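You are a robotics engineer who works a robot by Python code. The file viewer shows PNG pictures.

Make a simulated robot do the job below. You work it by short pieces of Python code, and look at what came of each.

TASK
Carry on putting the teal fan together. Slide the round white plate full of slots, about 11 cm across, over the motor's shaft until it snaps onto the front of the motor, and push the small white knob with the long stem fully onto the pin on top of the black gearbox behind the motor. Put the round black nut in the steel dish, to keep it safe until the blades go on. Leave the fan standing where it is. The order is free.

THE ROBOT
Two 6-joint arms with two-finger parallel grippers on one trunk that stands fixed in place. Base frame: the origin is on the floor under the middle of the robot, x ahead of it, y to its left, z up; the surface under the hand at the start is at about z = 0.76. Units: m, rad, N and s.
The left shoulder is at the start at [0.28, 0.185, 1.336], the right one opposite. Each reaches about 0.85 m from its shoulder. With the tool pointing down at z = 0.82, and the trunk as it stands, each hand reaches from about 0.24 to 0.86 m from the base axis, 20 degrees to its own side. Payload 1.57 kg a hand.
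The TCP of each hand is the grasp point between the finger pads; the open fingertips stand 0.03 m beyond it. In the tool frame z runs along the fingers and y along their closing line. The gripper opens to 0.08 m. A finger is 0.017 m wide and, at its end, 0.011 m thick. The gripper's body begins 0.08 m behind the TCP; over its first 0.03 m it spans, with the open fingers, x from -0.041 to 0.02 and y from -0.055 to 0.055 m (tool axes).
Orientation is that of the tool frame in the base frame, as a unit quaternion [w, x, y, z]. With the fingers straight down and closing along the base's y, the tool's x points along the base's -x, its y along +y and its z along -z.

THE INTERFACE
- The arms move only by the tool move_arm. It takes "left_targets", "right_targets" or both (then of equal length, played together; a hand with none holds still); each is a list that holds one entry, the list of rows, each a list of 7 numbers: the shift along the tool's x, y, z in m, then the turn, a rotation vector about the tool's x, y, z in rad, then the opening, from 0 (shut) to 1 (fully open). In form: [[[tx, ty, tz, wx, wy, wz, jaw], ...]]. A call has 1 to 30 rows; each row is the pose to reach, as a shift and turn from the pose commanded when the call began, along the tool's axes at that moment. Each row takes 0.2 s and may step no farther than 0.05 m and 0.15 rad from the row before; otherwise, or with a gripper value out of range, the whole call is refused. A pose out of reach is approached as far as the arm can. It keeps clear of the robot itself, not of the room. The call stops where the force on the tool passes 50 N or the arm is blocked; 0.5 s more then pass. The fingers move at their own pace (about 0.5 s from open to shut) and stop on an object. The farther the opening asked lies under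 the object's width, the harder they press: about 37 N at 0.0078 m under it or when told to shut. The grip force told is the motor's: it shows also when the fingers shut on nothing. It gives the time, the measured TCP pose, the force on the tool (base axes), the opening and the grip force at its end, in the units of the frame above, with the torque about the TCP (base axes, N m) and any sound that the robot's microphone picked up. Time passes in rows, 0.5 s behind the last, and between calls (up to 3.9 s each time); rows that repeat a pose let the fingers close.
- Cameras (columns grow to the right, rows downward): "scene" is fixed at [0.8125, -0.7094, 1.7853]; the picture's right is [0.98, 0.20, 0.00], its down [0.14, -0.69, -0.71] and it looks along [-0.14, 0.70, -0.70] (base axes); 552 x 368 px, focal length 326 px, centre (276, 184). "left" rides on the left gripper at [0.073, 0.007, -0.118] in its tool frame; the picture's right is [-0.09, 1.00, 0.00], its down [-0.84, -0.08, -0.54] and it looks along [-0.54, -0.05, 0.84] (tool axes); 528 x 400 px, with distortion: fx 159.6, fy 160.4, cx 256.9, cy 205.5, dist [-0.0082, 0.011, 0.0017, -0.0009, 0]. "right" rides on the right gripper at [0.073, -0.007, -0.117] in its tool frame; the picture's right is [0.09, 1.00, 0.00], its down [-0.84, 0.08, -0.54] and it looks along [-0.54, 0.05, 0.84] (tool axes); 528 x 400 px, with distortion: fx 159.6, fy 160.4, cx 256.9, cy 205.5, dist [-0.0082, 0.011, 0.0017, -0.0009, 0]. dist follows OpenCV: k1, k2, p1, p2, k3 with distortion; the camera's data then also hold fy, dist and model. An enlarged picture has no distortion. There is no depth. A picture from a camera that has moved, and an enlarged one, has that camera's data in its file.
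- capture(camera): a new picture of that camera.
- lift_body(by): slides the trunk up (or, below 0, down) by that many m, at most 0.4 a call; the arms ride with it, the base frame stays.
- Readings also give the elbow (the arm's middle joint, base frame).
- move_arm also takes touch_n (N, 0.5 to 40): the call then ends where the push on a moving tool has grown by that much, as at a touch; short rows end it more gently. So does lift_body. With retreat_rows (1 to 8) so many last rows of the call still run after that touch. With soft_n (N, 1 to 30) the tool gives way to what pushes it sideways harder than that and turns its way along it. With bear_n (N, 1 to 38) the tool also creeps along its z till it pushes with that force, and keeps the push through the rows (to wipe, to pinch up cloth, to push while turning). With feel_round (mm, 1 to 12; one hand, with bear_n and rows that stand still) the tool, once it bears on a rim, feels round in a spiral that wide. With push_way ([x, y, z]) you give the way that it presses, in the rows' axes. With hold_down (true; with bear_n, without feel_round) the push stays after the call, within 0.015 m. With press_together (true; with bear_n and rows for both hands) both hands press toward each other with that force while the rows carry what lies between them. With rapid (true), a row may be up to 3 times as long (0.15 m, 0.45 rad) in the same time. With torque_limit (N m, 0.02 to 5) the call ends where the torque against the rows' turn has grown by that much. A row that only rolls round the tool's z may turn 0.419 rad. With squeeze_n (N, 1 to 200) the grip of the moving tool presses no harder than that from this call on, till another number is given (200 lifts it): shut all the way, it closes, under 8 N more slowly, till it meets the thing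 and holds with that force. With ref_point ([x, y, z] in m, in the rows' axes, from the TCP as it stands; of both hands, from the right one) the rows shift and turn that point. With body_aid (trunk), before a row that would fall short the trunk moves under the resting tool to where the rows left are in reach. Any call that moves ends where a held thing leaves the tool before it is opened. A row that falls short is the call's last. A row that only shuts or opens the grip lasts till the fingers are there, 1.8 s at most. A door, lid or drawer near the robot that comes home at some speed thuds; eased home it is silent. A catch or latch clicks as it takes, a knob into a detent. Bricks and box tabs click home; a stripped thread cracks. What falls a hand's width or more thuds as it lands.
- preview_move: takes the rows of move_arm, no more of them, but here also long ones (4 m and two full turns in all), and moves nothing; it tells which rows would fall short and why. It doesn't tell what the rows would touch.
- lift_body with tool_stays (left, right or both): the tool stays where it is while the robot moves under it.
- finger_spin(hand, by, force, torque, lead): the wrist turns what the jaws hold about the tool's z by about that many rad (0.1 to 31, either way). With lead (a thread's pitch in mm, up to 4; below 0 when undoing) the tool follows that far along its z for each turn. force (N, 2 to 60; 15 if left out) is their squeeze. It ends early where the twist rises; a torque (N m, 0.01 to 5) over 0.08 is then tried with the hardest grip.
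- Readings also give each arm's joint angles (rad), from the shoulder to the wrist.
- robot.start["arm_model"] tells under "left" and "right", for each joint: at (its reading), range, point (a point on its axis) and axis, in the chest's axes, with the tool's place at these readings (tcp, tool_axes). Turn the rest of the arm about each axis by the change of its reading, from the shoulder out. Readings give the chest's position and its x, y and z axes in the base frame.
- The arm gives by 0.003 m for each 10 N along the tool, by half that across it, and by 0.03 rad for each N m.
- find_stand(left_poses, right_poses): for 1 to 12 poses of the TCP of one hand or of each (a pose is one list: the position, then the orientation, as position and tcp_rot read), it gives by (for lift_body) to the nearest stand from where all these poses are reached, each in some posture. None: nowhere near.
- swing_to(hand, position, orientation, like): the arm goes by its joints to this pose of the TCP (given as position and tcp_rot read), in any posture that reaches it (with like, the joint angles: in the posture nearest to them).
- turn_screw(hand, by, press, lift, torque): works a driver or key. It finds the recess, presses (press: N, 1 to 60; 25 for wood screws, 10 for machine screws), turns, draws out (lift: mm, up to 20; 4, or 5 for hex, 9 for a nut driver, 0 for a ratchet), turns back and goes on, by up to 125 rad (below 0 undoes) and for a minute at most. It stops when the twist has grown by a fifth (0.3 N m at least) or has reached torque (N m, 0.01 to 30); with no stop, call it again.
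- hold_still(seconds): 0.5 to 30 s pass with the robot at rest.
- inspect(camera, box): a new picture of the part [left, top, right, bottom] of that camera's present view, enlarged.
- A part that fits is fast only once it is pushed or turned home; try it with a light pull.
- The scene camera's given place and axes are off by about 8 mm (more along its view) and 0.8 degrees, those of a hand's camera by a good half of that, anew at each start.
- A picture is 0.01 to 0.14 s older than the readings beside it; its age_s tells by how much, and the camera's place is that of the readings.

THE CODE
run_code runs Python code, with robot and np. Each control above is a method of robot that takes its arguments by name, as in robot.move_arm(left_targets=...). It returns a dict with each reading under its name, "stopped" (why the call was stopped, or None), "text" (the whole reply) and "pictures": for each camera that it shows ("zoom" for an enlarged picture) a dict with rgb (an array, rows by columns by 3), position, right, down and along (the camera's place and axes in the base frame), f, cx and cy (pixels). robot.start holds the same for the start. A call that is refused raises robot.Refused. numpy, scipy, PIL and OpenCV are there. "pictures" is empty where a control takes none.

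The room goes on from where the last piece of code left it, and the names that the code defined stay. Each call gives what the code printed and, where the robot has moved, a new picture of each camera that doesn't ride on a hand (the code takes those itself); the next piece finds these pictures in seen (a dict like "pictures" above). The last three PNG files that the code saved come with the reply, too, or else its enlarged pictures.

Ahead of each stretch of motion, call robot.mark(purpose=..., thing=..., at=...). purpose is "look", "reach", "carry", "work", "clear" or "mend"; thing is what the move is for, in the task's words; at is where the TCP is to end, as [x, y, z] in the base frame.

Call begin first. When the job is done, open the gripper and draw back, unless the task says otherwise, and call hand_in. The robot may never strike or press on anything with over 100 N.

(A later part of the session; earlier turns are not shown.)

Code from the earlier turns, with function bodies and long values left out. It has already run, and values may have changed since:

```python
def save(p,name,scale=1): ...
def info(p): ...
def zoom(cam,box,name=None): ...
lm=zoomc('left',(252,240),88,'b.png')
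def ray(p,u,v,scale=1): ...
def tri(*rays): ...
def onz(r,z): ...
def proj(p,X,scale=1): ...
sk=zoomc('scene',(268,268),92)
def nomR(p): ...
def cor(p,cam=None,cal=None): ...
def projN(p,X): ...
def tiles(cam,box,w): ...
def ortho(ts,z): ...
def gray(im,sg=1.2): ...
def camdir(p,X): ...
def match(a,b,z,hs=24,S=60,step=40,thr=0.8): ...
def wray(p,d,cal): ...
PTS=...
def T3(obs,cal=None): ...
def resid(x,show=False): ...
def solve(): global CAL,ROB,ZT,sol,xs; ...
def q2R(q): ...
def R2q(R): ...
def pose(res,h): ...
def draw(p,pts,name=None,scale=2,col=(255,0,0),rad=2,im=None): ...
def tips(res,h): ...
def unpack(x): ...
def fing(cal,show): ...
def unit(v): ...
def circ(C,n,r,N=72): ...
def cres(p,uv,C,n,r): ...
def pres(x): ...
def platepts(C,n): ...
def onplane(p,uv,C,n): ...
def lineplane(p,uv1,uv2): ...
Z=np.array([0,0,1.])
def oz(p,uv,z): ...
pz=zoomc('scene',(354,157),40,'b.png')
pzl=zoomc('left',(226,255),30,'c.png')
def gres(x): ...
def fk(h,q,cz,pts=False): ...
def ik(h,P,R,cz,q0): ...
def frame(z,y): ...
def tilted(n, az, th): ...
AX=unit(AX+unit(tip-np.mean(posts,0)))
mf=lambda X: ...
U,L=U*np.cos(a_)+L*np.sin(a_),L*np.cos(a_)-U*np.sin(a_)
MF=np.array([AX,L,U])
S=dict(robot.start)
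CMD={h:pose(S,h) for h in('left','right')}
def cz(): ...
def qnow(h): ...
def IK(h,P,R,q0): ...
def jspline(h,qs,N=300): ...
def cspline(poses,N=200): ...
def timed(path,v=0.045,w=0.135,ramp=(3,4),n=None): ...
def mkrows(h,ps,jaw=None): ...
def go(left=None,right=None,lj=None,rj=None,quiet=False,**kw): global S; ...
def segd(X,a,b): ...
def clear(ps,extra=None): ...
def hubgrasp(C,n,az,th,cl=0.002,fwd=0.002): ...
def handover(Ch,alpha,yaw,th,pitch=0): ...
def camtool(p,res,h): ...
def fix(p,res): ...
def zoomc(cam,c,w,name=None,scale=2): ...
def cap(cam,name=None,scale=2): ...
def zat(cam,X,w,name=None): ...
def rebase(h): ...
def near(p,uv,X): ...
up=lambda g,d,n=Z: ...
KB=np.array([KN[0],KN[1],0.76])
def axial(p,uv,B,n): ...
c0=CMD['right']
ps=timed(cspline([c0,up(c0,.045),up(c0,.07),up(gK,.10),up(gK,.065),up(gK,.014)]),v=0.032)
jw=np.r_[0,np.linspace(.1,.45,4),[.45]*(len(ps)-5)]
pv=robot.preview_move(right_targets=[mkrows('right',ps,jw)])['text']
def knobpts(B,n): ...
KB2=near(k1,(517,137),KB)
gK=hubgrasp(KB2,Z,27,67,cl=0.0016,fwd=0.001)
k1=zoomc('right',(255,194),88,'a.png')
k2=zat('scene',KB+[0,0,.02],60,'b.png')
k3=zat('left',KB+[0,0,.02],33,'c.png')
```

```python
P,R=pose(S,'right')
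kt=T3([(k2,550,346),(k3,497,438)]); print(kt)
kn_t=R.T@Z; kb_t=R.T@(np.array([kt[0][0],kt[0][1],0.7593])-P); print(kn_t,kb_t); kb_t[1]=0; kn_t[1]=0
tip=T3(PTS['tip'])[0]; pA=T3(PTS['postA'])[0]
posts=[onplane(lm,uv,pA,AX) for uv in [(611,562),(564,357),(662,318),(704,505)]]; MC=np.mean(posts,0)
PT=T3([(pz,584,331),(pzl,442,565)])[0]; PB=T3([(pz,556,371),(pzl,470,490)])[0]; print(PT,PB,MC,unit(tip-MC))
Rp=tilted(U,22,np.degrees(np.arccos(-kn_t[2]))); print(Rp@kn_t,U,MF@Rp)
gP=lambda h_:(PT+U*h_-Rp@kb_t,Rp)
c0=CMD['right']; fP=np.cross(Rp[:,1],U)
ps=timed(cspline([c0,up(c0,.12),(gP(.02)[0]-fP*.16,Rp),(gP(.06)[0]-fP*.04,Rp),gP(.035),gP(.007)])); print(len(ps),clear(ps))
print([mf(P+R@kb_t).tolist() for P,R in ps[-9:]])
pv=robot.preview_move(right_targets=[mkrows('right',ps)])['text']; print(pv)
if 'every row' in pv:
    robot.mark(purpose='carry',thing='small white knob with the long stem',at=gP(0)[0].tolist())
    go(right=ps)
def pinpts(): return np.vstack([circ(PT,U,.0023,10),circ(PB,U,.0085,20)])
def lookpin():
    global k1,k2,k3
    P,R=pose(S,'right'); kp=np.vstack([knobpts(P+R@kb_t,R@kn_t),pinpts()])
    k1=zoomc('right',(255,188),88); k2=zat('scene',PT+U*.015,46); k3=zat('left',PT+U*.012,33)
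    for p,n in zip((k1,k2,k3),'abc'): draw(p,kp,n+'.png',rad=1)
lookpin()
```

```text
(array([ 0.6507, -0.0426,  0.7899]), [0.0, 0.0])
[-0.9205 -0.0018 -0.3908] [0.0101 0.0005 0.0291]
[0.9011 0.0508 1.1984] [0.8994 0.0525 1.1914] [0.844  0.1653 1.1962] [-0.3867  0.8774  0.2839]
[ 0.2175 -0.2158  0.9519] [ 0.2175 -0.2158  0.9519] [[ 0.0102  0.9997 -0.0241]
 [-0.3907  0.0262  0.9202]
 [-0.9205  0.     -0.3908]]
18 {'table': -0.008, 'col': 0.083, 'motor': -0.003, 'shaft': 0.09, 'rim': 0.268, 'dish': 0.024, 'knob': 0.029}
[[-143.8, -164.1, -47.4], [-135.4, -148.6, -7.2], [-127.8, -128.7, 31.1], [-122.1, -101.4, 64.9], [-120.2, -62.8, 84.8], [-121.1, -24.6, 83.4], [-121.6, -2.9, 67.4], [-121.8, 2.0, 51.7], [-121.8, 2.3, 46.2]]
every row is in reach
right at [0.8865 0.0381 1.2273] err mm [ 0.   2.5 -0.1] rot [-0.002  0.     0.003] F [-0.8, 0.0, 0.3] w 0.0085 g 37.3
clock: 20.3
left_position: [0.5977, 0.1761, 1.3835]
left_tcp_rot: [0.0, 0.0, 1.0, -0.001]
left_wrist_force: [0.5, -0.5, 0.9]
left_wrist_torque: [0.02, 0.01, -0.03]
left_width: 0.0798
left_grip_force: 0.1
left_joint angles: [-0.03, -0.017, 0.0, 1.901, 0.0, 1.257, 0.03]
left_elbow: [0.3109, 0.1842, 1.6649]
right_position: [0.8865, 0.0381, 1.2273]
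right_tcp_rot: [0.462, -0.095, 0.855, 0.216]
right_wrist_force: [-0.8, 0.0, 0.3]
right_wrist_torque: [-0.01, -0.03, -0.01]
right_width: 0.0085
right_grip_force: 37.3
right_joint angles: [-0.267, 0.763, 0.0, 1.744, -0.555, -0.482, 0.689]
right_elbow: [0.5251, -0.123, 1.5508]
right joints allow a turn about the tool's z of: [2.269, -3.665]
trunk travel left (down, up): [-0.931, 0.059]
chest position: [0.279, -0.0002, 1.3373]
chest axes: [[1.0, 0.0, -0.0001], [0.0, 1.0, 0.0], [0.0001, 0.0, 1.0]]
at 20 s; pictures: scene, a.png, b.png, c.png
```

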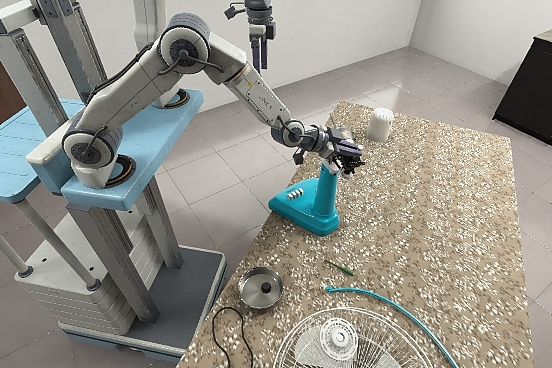

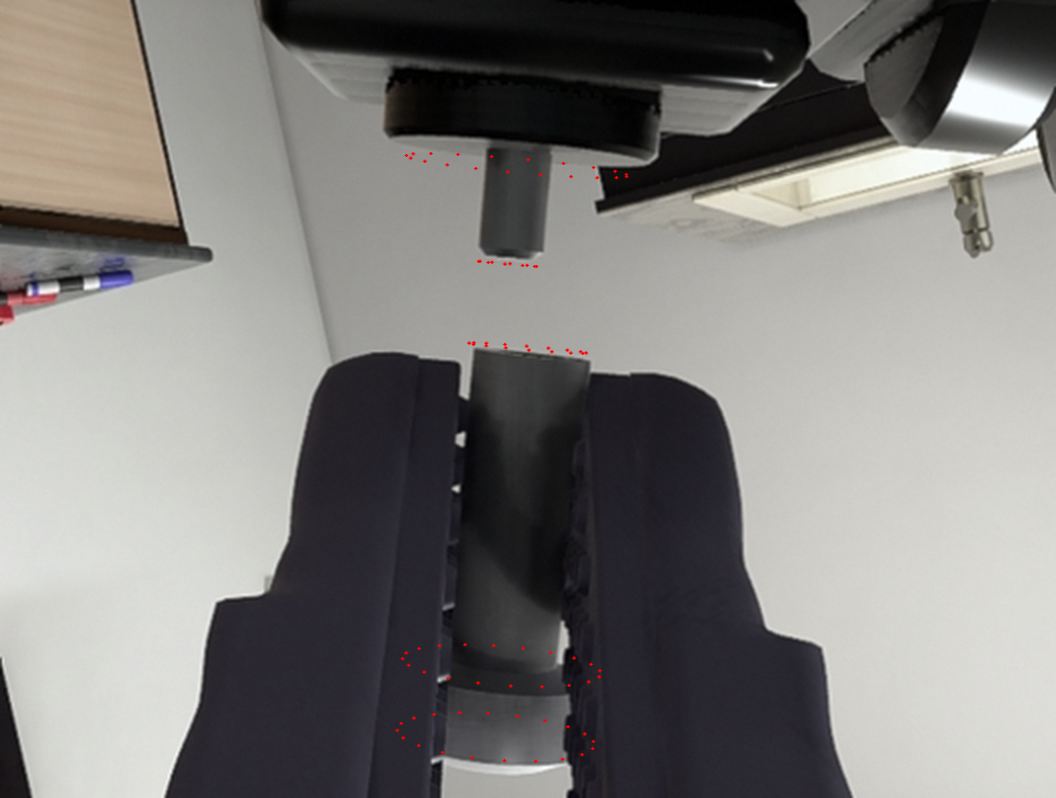

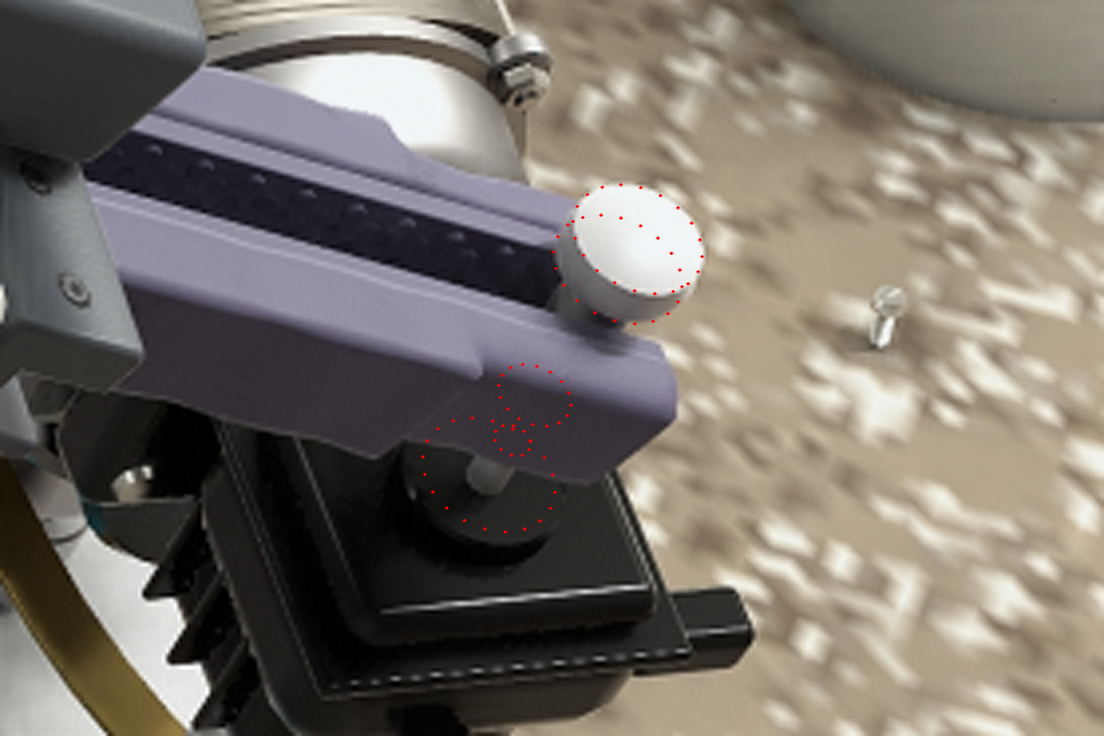

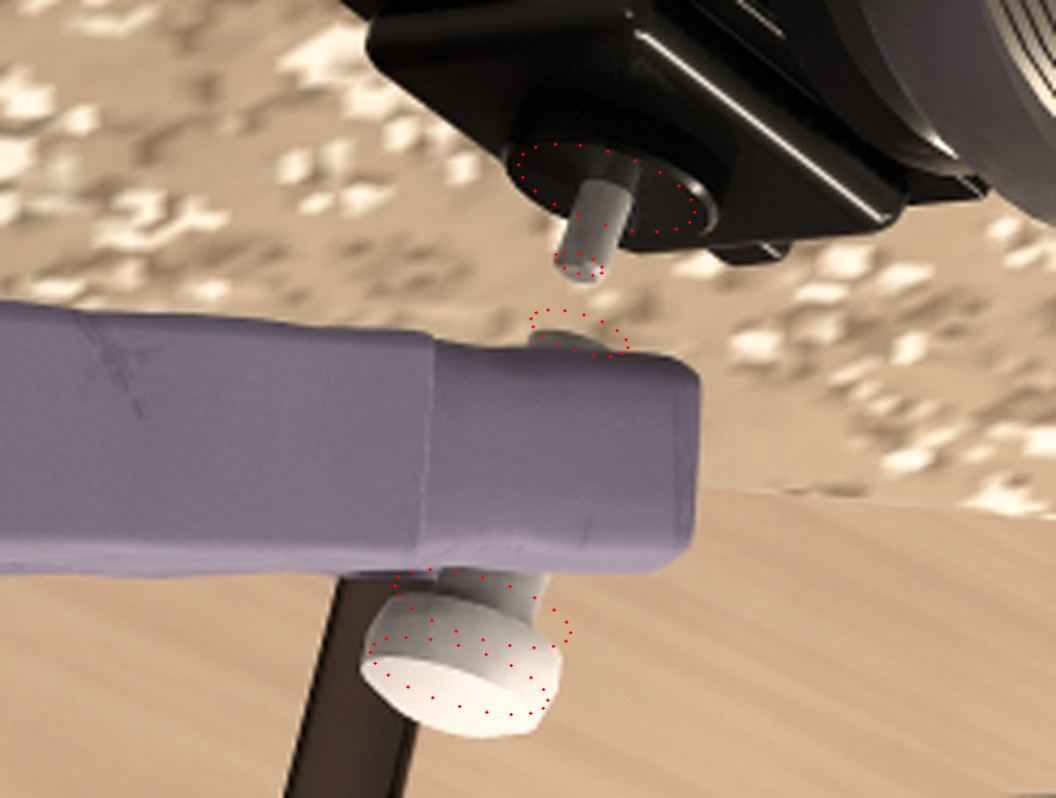

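```python
def offs(views):
    A=[];b=[]
    for p,pin,stem in views:
        o,d1=ray(cor(p),*pin,2);_,d2=ray(cor(p),*stem,2); n=unit(np.cross(d1,U)); D=np.linalg.norm(PT-o)
        A.append([n@AX,n@L]); b.append(D*(d2@n))
    return np.linalg.solve(A,b)
dd=offs([(k1,(511,257),(532,354)),(k3,(579,267),(576,355.6))]); print('stem end',dd*1000)
print('head',offs([(k1,(511,257),(506,660)),(k3,(579,267),(452,695))])*1000)
ht=T3([(k2,638,239),(k3,452,695)]); print('head top',mf(ht[0])-mf(PT),ht[1])
P,R=pose(S,'right'); print('by reading',mf(P+R@kb_t)-mf(PT))
n1=lineplane(k1,(518,150),(511,256))[1];n2=lineplane(k3,(606,195),(579,267))[1]; print('pin axis',MF@unit(np.cross(n1,n2)))
n1=lineplane(k1,(532,354),(506,660))[1];n2=lineplane(k3,(576,355.6),(452,695))[1]; print('stem axis',MF@unit(np.cross(n1,n2)))
```

```text
stem end [2.247  1.3003]
head [2.2024 0.9581]
head top [ 1.8  1.  38.8] [0.0006, 0.0006]
by reading [2.1 1.  6.3]
pin axis [-0.0164  0.035  -0.9993]
stem axis [ 0.0004  0.0138 -0.9999]
at 20 s; pictures: none, as the robot has not moved
```

```python
c0=CMD['right']; d=-0.0022*AX-0.0012*L
go(right=[(c0[0]+d*.7-U*.002,c0[1]),(c0[0]+d-U*.0045,c0[1]),(c0[0]+d-U*.0058,c0[1])],quiet=True)
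lookpin()
```

```text
right at [0.8871 0.0367 1.2226] err mm [2.1 2.2 1.2] rot [-0.004 -0.003  0.004] F [1.2, -0.6, 0.1] w 0.0085 g 37.2
at 21 s; pictures: scene, a.png, b.png, c.png
```

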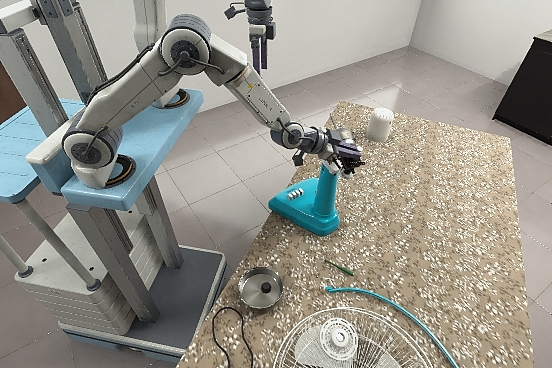

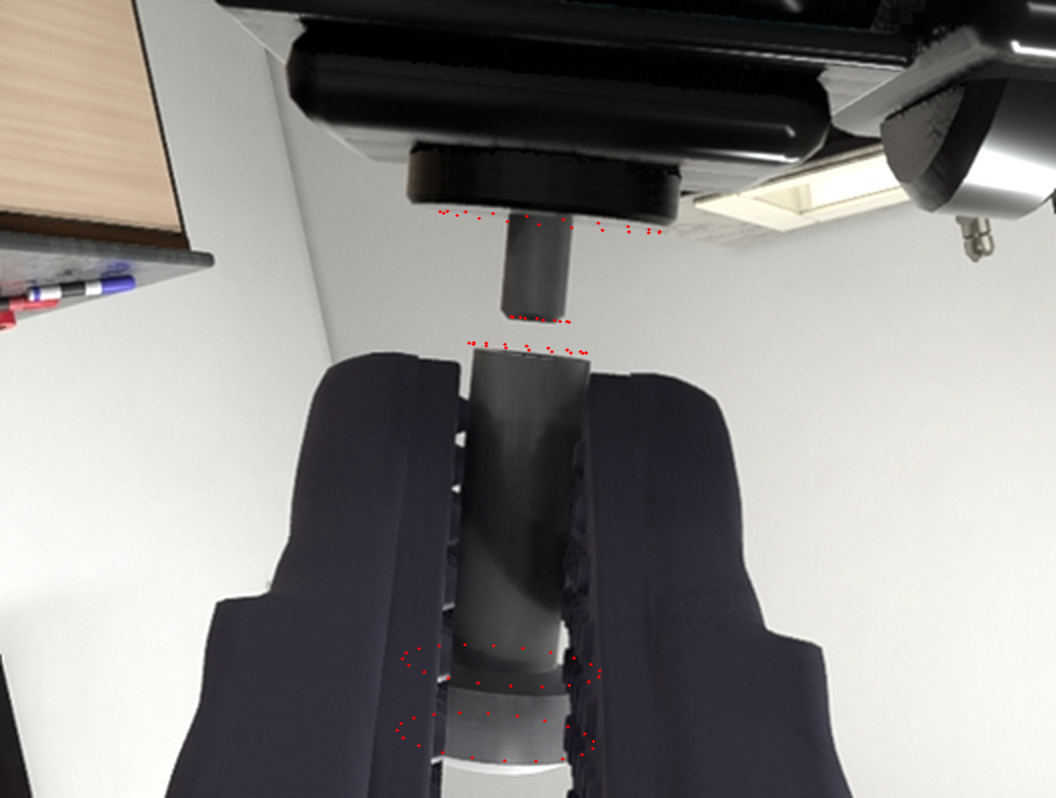

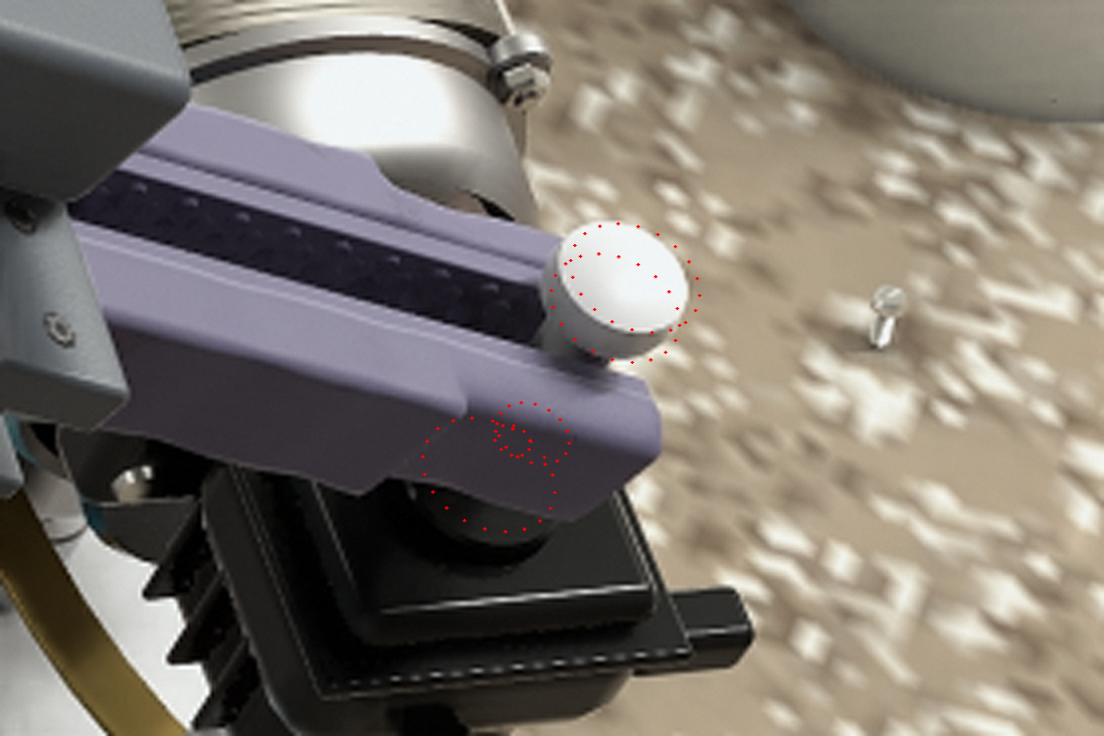

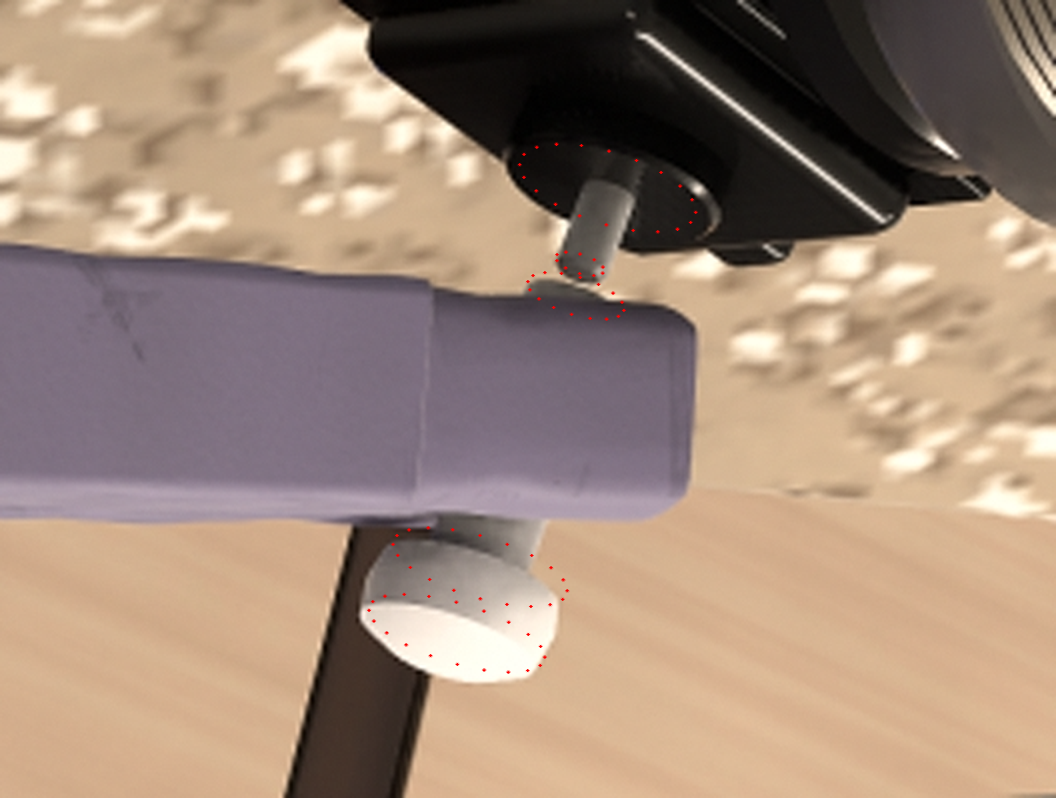

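```python
c0=CMD['right']; d=-0.0001*AX-0.0005*L
robot.mark(purpose='work',thing='small white knob with the long stem',at=(pose(S,'right')[0]-U*.011).tolist())
go(right=[(c0[0]+d-U*.001*i,c0[1]) for i in (1,2.5,4,5.5,7,8.5,10,11,12,13,14,15)],touch_n=14)
print(MF@np.array(S['right_wrist_force']))
lookpin()
```

```text
right at [0.8849 0.0379 1.2125] err mm [3.6 0.5 5.4] rot [-0.002 -0.013  0.   ] F [1.9, -1.9, 9.0] w 0.0085 g 36.6
clock: 23.9
left_position: [0.5974, 0.1759, 1.3835]
left_tcp_rot: [0.0, 0.0, 1.0, -0.001]
left_wrist_force: [0.7, 0.0, -0.3]
left_wrist_torque: [0.04, 0.0, -0.04]
left_width: 0.0798
left_grip_force: 0.1
left_joint angles: [-0.03, -0.017, 0.0, 1.902, 0.0, 1.257, 0.03]
left_elbow: [0.3109, 0.1842, 1.6649]
right_position: [0.8849, 0.0379, 1.2125]
right_tcp_rot: [0.468, -0.095, 0.852, 0.215]
right_wrist_force: [1.9, -1.9, 9.0]
right_wrist_torque: [-0.03, -0.11, 0.01]
right_width: 0.0085
right_grip_force: 36.6
right_joint angles: [-0.271, 0.792, 0.0, 1.761, -0.489, -0.532, 0.62]
right_elbow: [0.5285, -0.1158, 1.5402]
right joints allow a turn about the tool's z of: [2.269, -3.665]
trunk travel left (down, up): [-0.931, 0.059]
chest position: [0.2787, -0.0004, 1.3375]
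chest axes: [[1.0, -0.0001, 0.0001], [0.0001, 1.0, 0.0001], [-0.0001, -0.0001, 1.0]]
heard: snap
[ 0.183  -0.0811  9.3904]
at 24 s; pictures: scene, a.png, b.png, c.png
```

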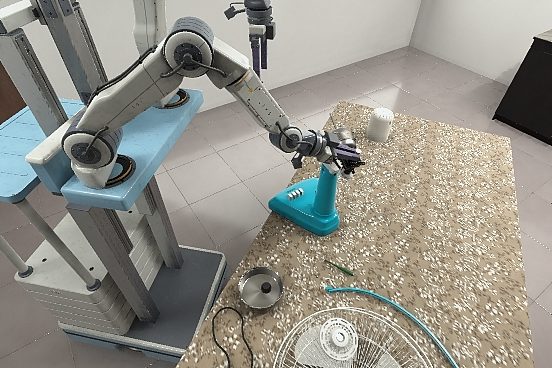

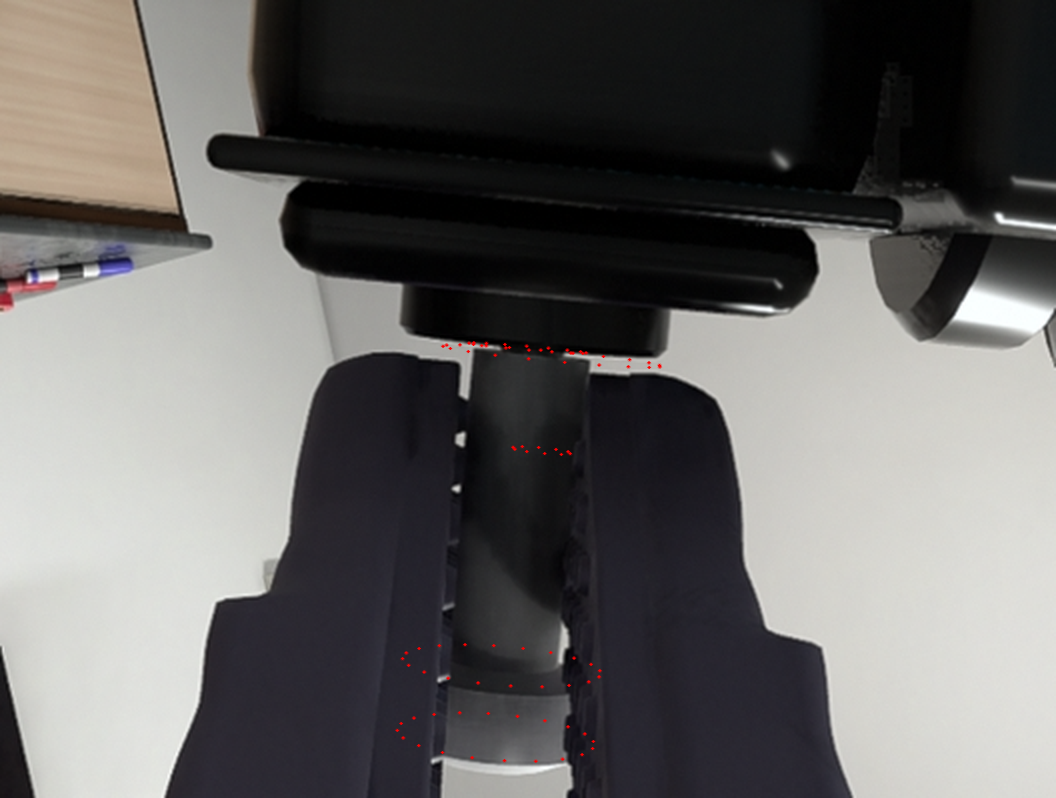

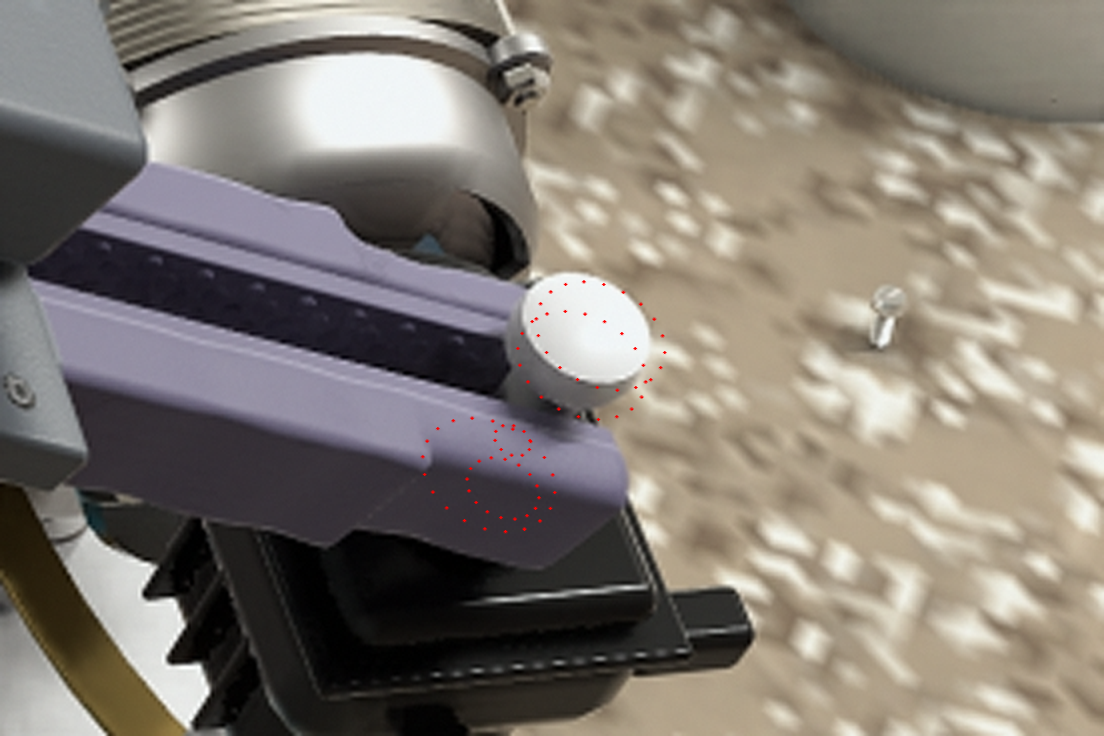

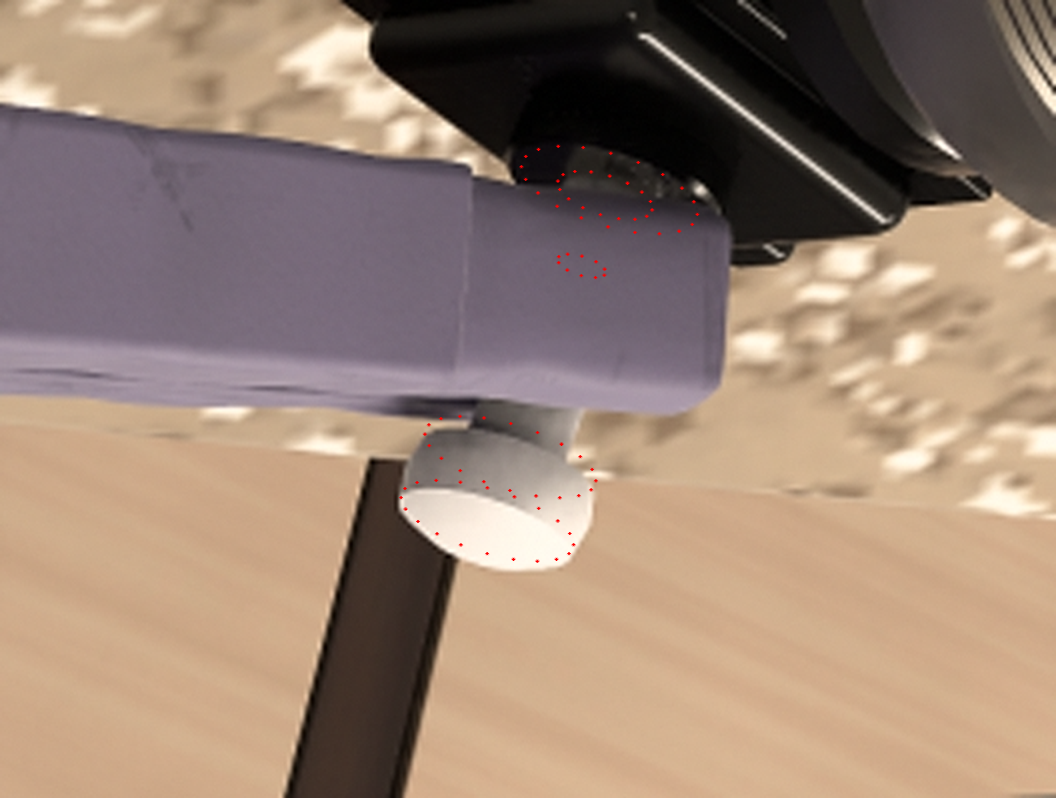

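```python
c0=CMD['right']
go(right=[up(c0,d,U) for d in(.0025,.0045,.0057,.0057,.0057)])
print(MF@np.array(S['right_mean force']))
k1=zoomc('right',(255,188),88,'a.png')
```

```text
right at [0.8851 0.038  1.2126] err mm [2.6 1.8 0. ] rot [-0.002 -0.009  0.001] F [2.1, 0.8, 1.3] w 0.0085 g 37.1
clock: 25.0
left_position: [0.5977, 0.1762, 1.3836]
left_tcp_rot: [0.0, 0.0, 1.0, -0.001]
left_wrist_force: [0.0, 0.6, 0.4]
left_mean force: [-0.77, -0.17, -0.16]
left_wrist_torque: [0.0, -0.02, -0.01]
left_width: 0.0798
left_grip_force: 0.1
left_joint angles: [-0.03, -0.017, 0.0, 1.901, 0.0, 1.258, 0.03]
left_elbow: [0.3109, 0.1842, 1.6649]
right_position: [0.8851, 0.038, 1.2126]
right_tcp_rot: [0.466, -0.095, 0.853, 0.215]
right_wrist_force: [2.1, 0.8, 1.3]
right_mean force: [1.96, 0.05, 2.87]
right_wrist_torque: [0.03, -0.23, -0.06]
right_width: 0.0085
right_grip_force: 37.1
right_joint angles: [-0.271, 0.791, 0.0, 1.759, -0.497, -0.522, 0.628]
right_elbow: [0.5298, -0.1153, 1.5413]
right joints allow a turn about the tool's z of: [2.269, -3.665]
trunk travel left (down, up): [-0.931, 0.059]
chest position: [0.279, -0.0001, 1.3373]
chest axes: [[1.0, 0.0002, -0.0001], [-0.0002, 1.0, 0.0], [0.0001, 0.0, 1.0]]
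[0.116  1.4698 3.1476]
at 25 s; pictures: scene, a.png
```

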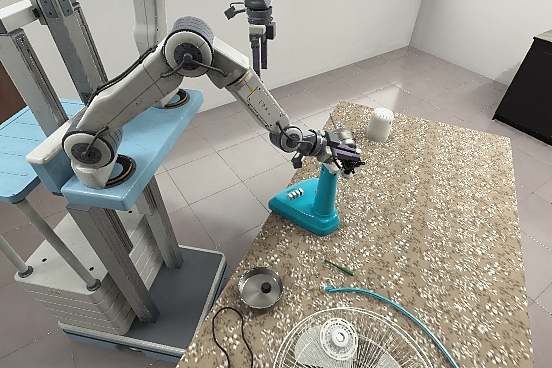

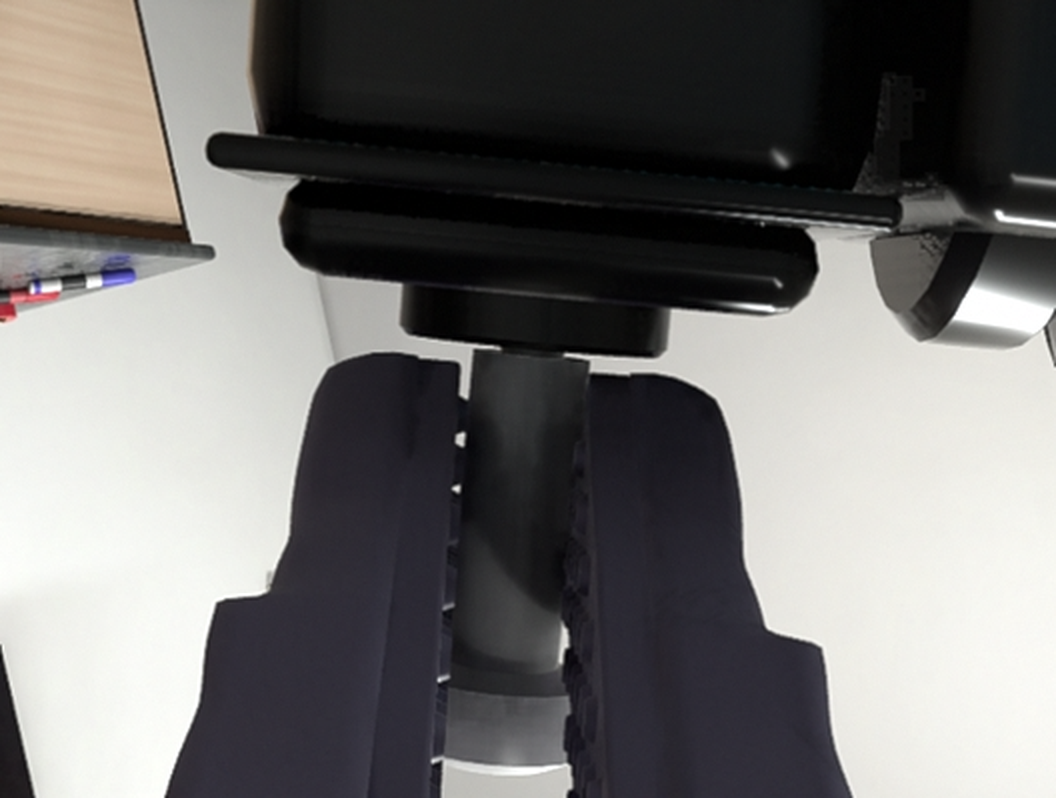

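```python
c0=CMD['right']
go(right=[(c0[0]+U*d-L*.0008,c0[1]) for d in(.002,.0037,.005,.005,.005)])
print(MF@np.array(S['right_mean force']))
k1=zoomc('right',(255,188),88,'a.png')
```

```text
right at [0.8841 0.0378 1.2152] err mm [ 1.2  3.1 -2.2] rot [-0.006 -0.001  0.006] F [3.9, 2.0, -3.4] w 0.0085 g 37.3
clock: 26.1
left_position: [0.5981, 0.1762, 1.3835]
left_tcp_rot: [0.0, 0.0, 1.0, -0.001]
left_wrist_force: [0.3, 0.4, -0.3]
left_mean force: [-0.29, 0.14, 0.09]
left_wrist_torque: [0.01, -0.05, -0.02]
left_width: 0.0798
left_grip_force: 0.0
left_joint angles: [-0.03, -0.017, 0.0, 1.901, 0.0, 1.258, 0.03]
left_elbow: [0.3109, 0.1842, 1.6649]
right_position: [0.8841, 0.0378, 1.2152]
right_tcp_rot: [0.462, -0.097, 0.855, 0.215]
right_wrist_force: [3.9, 2.0, -3.4]
right_mean force: [3.62, 1.57, -3.43]
right_wrist_torque: [-0.02, -0.15, -0.06]
right_width: 0.0085
right_grip_force: 37.3
right_joint angles: [-0.269, 0.784, 0.0, 1.756, -0.515, -0.508, 0.646]
right_elbow: [0.5285, -0.1172, 1.5451]
right joints allow a turn about the tool's z of: [2.269, -3.665]
trunk travel left (down, up): [-0.931, 0.059]
chest position: [0.2794, -0.0001, 1.3373]
chest axes: [[1.0, 0.0, -0.0004], [0.0, 1.0, -0.0001], [0.0004, 0.0001, 1.0]]
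[-0.99    4.2922 -2.8163]
at 26 s; pictures: scene, a.png
```

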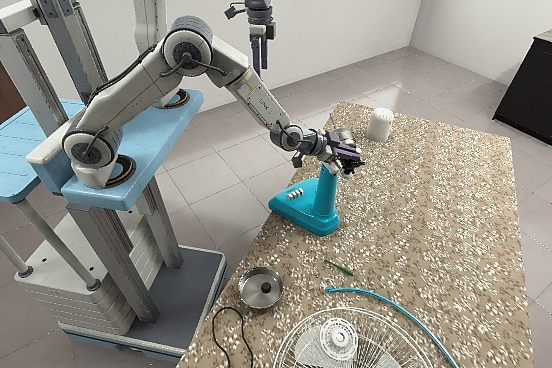

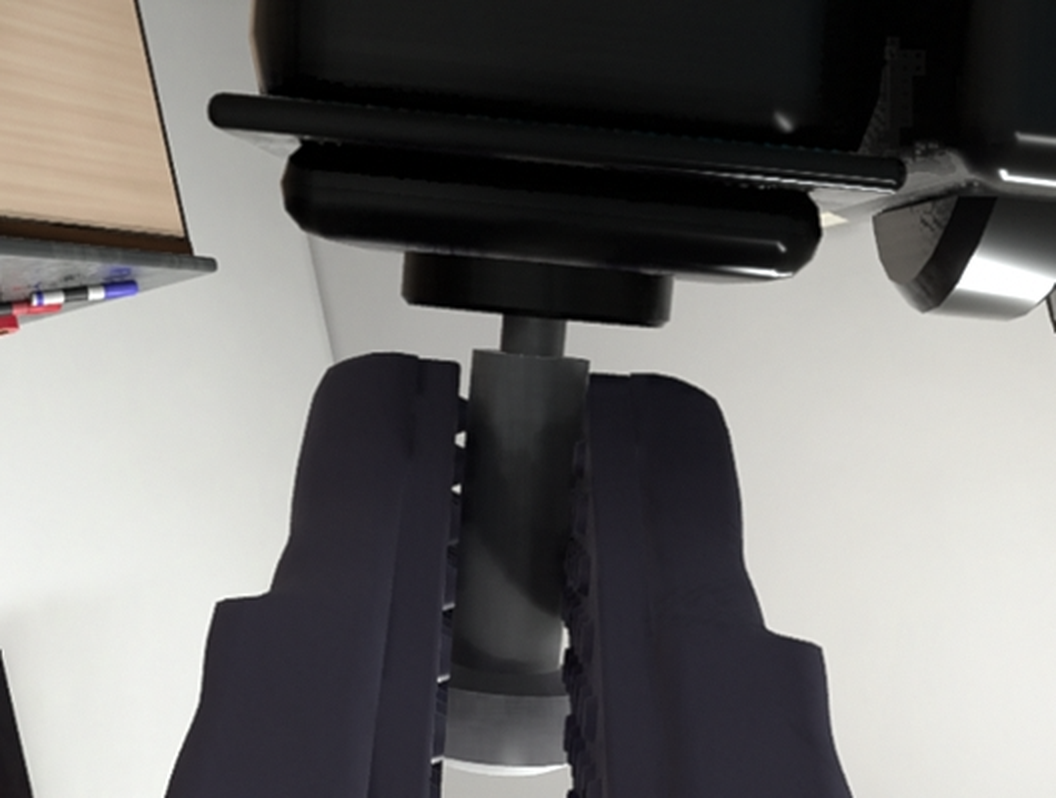

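```python
c0=CMD['right']
go(right=[(c0[0]+L*.0012-AX*.0003,c0[1])]*3)
print(MF@np.array(S['right_mean force']),MF@np.array(S['right_wrist_torque']))
k1=zoomc('right',(255,188),88,'a.png'); k3=zat('left',PT+U*.012,33,'c.png')
```

```text
right at [0.8846 0.038  1.2156] err mm [ 0.5  3.  -1.6] rot [-0.006 -0.001  0.006] F [-1.4, 2.6, -2.0] w 0.0085 g 36.5
clock: 26.8
left_position: [0.5977, 0.1762, 1.3835]
left_tcp_rot: [0.0, 0.0, 1.0, -0.001]
left_wrist_force: [-0.7, -1.0, -0.1]
left_mean force: [-0.06, -0.31, -0.14]
left_wrist_torque: [0.01, -0.03, 0.0]
left_width: 0.0798
left_grip_force: 0.0
left_joint angles: [-0.03, -0.017, 0.0, 1.901, 0.0, 1.258, 0.03]
left_elbow: [0.3109, 0.1842, 1.6649]
right_position: [0.8846, 0.038, 1.2156]
right_tcp_rot: [0.462, -0.097, 0.855, 0.215]
right_wrist_force: [-1.4, 2.6, -2.0]
right_mean force: [0.02, 2.27, -2.06]
right_wrist_torque: [-0.01, -0.07, -0.05]
right_width: 0.0085
right_grip_force: 36.5
right_joint angles: [-0.267, 0.784, 0.0, 1.751, -0.525, -0.504, 0.656]
right_elbow: [0.5305, -0.115, 1.54]
right joints allow a turn about the tool's z of: [2.269, -3.665]
trunk travel left (down, up): [-0.931, 0.059]
chest position: [0.279, 0.0, 1.3374]
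chest axes: [[1.0, 0.0001, -0.0001], [-0.0001, 1.0, -0.0001], [0.0001, 0.0001, 1.0]]
[ 1.3956  1.2102 -2.4463] [-0.072  -0.0334 -0.0347]
at 27 s; pictures: scene, a.png, c.png
```

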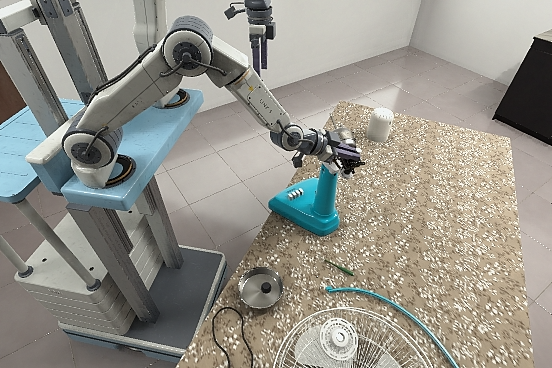

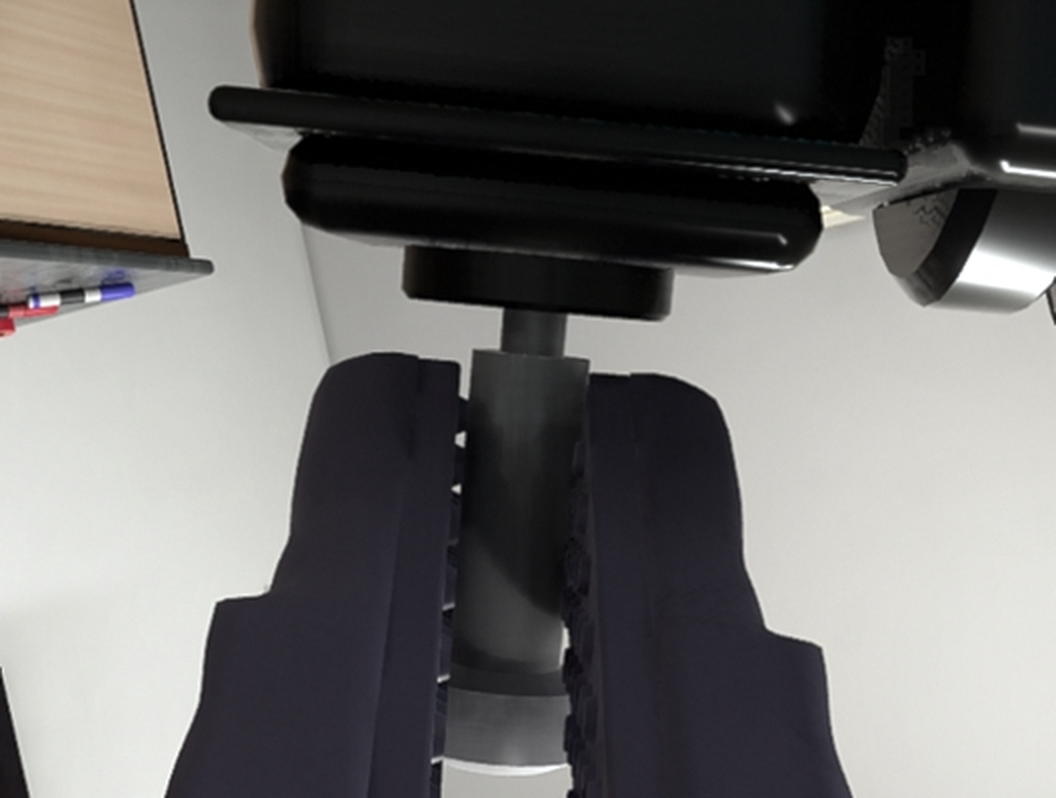

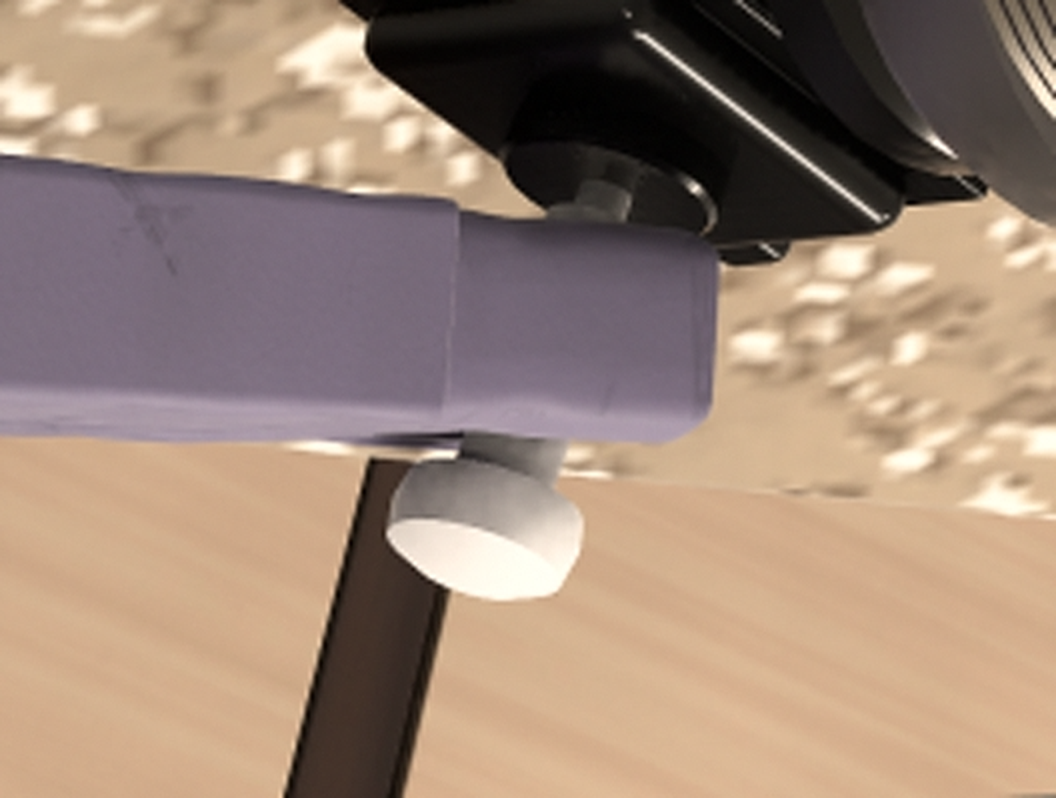

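```python
c0=CMD['right']
go(right=[(c0[0]+AX*.0002-U*.001*d,c0[1]) for d in(2,4.5,7,9,10.5,12,13)],touch_n=20)
print(MF@np.array(S['right_wrist_force']),MF@np.array(S['right_wrist_torque']))
k1=zoomc('right',(255,188),88,'a.png'); k3=zat('left',PT+U*.012,33,'c.png')
```

```text
right at [0.8836 0.0395 1.2122] err mm [2.4 1.5 7.3] rot [ 0.003 -0.02   0.001] F [1.4, -5.1, 11.5] w 0.0085 g 37.0
clock: 28.6
left_position: [0.5972, 0.1758, 1.3836]
left_tcp_rot: [0.0, 0.0, 1.0, -0.001]
left_wrist_force: [0.7, 0.6, 0.1]
left_wrist_torque: [0.02, 0.0, -0.02]
left_width: 0.0798
left_grip_force: 0.0
left_joint angles: [-0.03, -0.017, 0.0, 1.902, 0.0, 1.257, 0.03]
left_elbow: [0.3109, 0.1842, 1.6649]
right_position: [0.8836, 0.0395, 1.2122]
right_tcp_rot: [0.471, -0.095, 0.85, 0.217]
right_wrist_force: [1.4, -5.1, 11.5]
right_wrist_torque: [0.01, -0.17, -0.06]
right_width: 0.0085
right_grip_force: 37.0
right_joint angles: [-0.272, 0.796, 0.0, 1.761, -0.476, -0.539, 0.609]
right_elbow: [0.5326, -0.1141, 1.5418]
right joints allow a turn about the tool's z of: [2.269, -3.665]
trunk travel left (down, up): [-0.931, 0.059]
chest position: [0.2785, -0.0006, 1.3376]
chest axes: [[1.0, -0.0002, 0.0003], [0.0002, 1.0, 0.0002], [-0.0003, -0.0002, 1.0]]
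heard: click
[-1.7196 -2.1668 12.3518] [-0.1703 -0.0571 -0.0183]
at 29 s; pictures: scene, a.png, c.png
```

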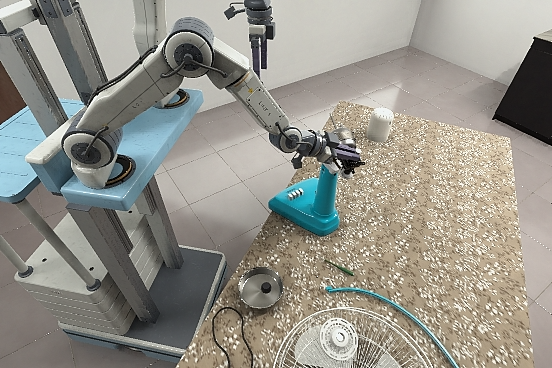

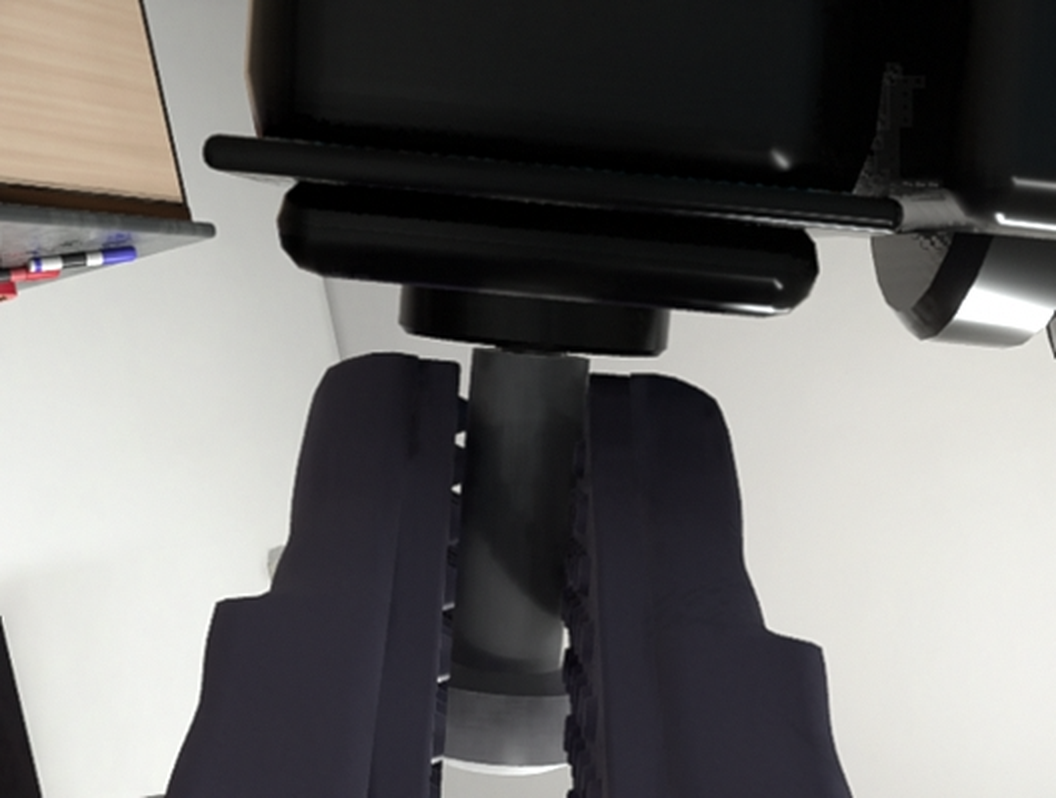

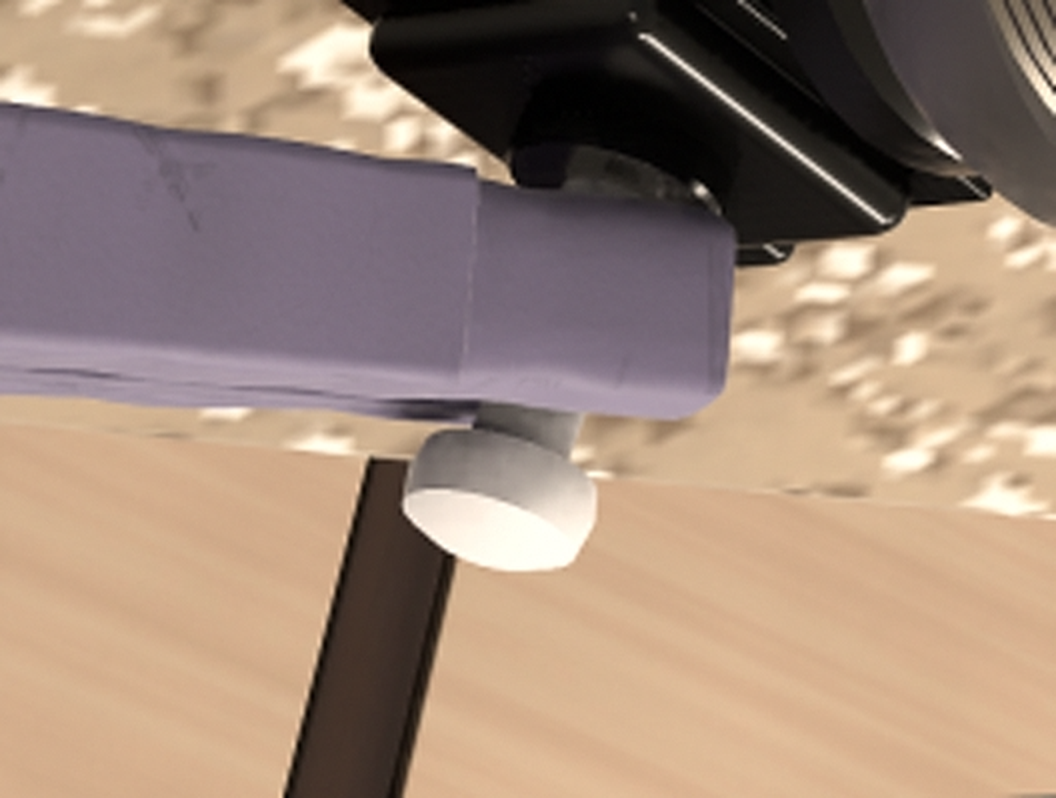

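```python
c0=CMD['right']
go(right=[(c0[0]+U*.001*d,c0[1]) for d in(4,7.5,9.8,9.8,9.8)],quiet=True); print(S['stopped'],S.get('heard'))
print(MF@np.array(S['right_mean force']),MF@np.array(S['right_wrist_torque']))
k1=zoomc('right',(255,188),88,'a.png')
```

```text
right at [0.8837 0.0396 1.2127] err mm [ 0.4  3.7 -1.5] rot [-0.005 -0.002 -0.001] F [0.9, -1.7, -1.0] w 0.0085 g 37.4
None None
[-2.2379  0.0825 -0.3254] [-0.1225 -0.1354  0.0215]
at 30 s; pictures: scene, a.png
```

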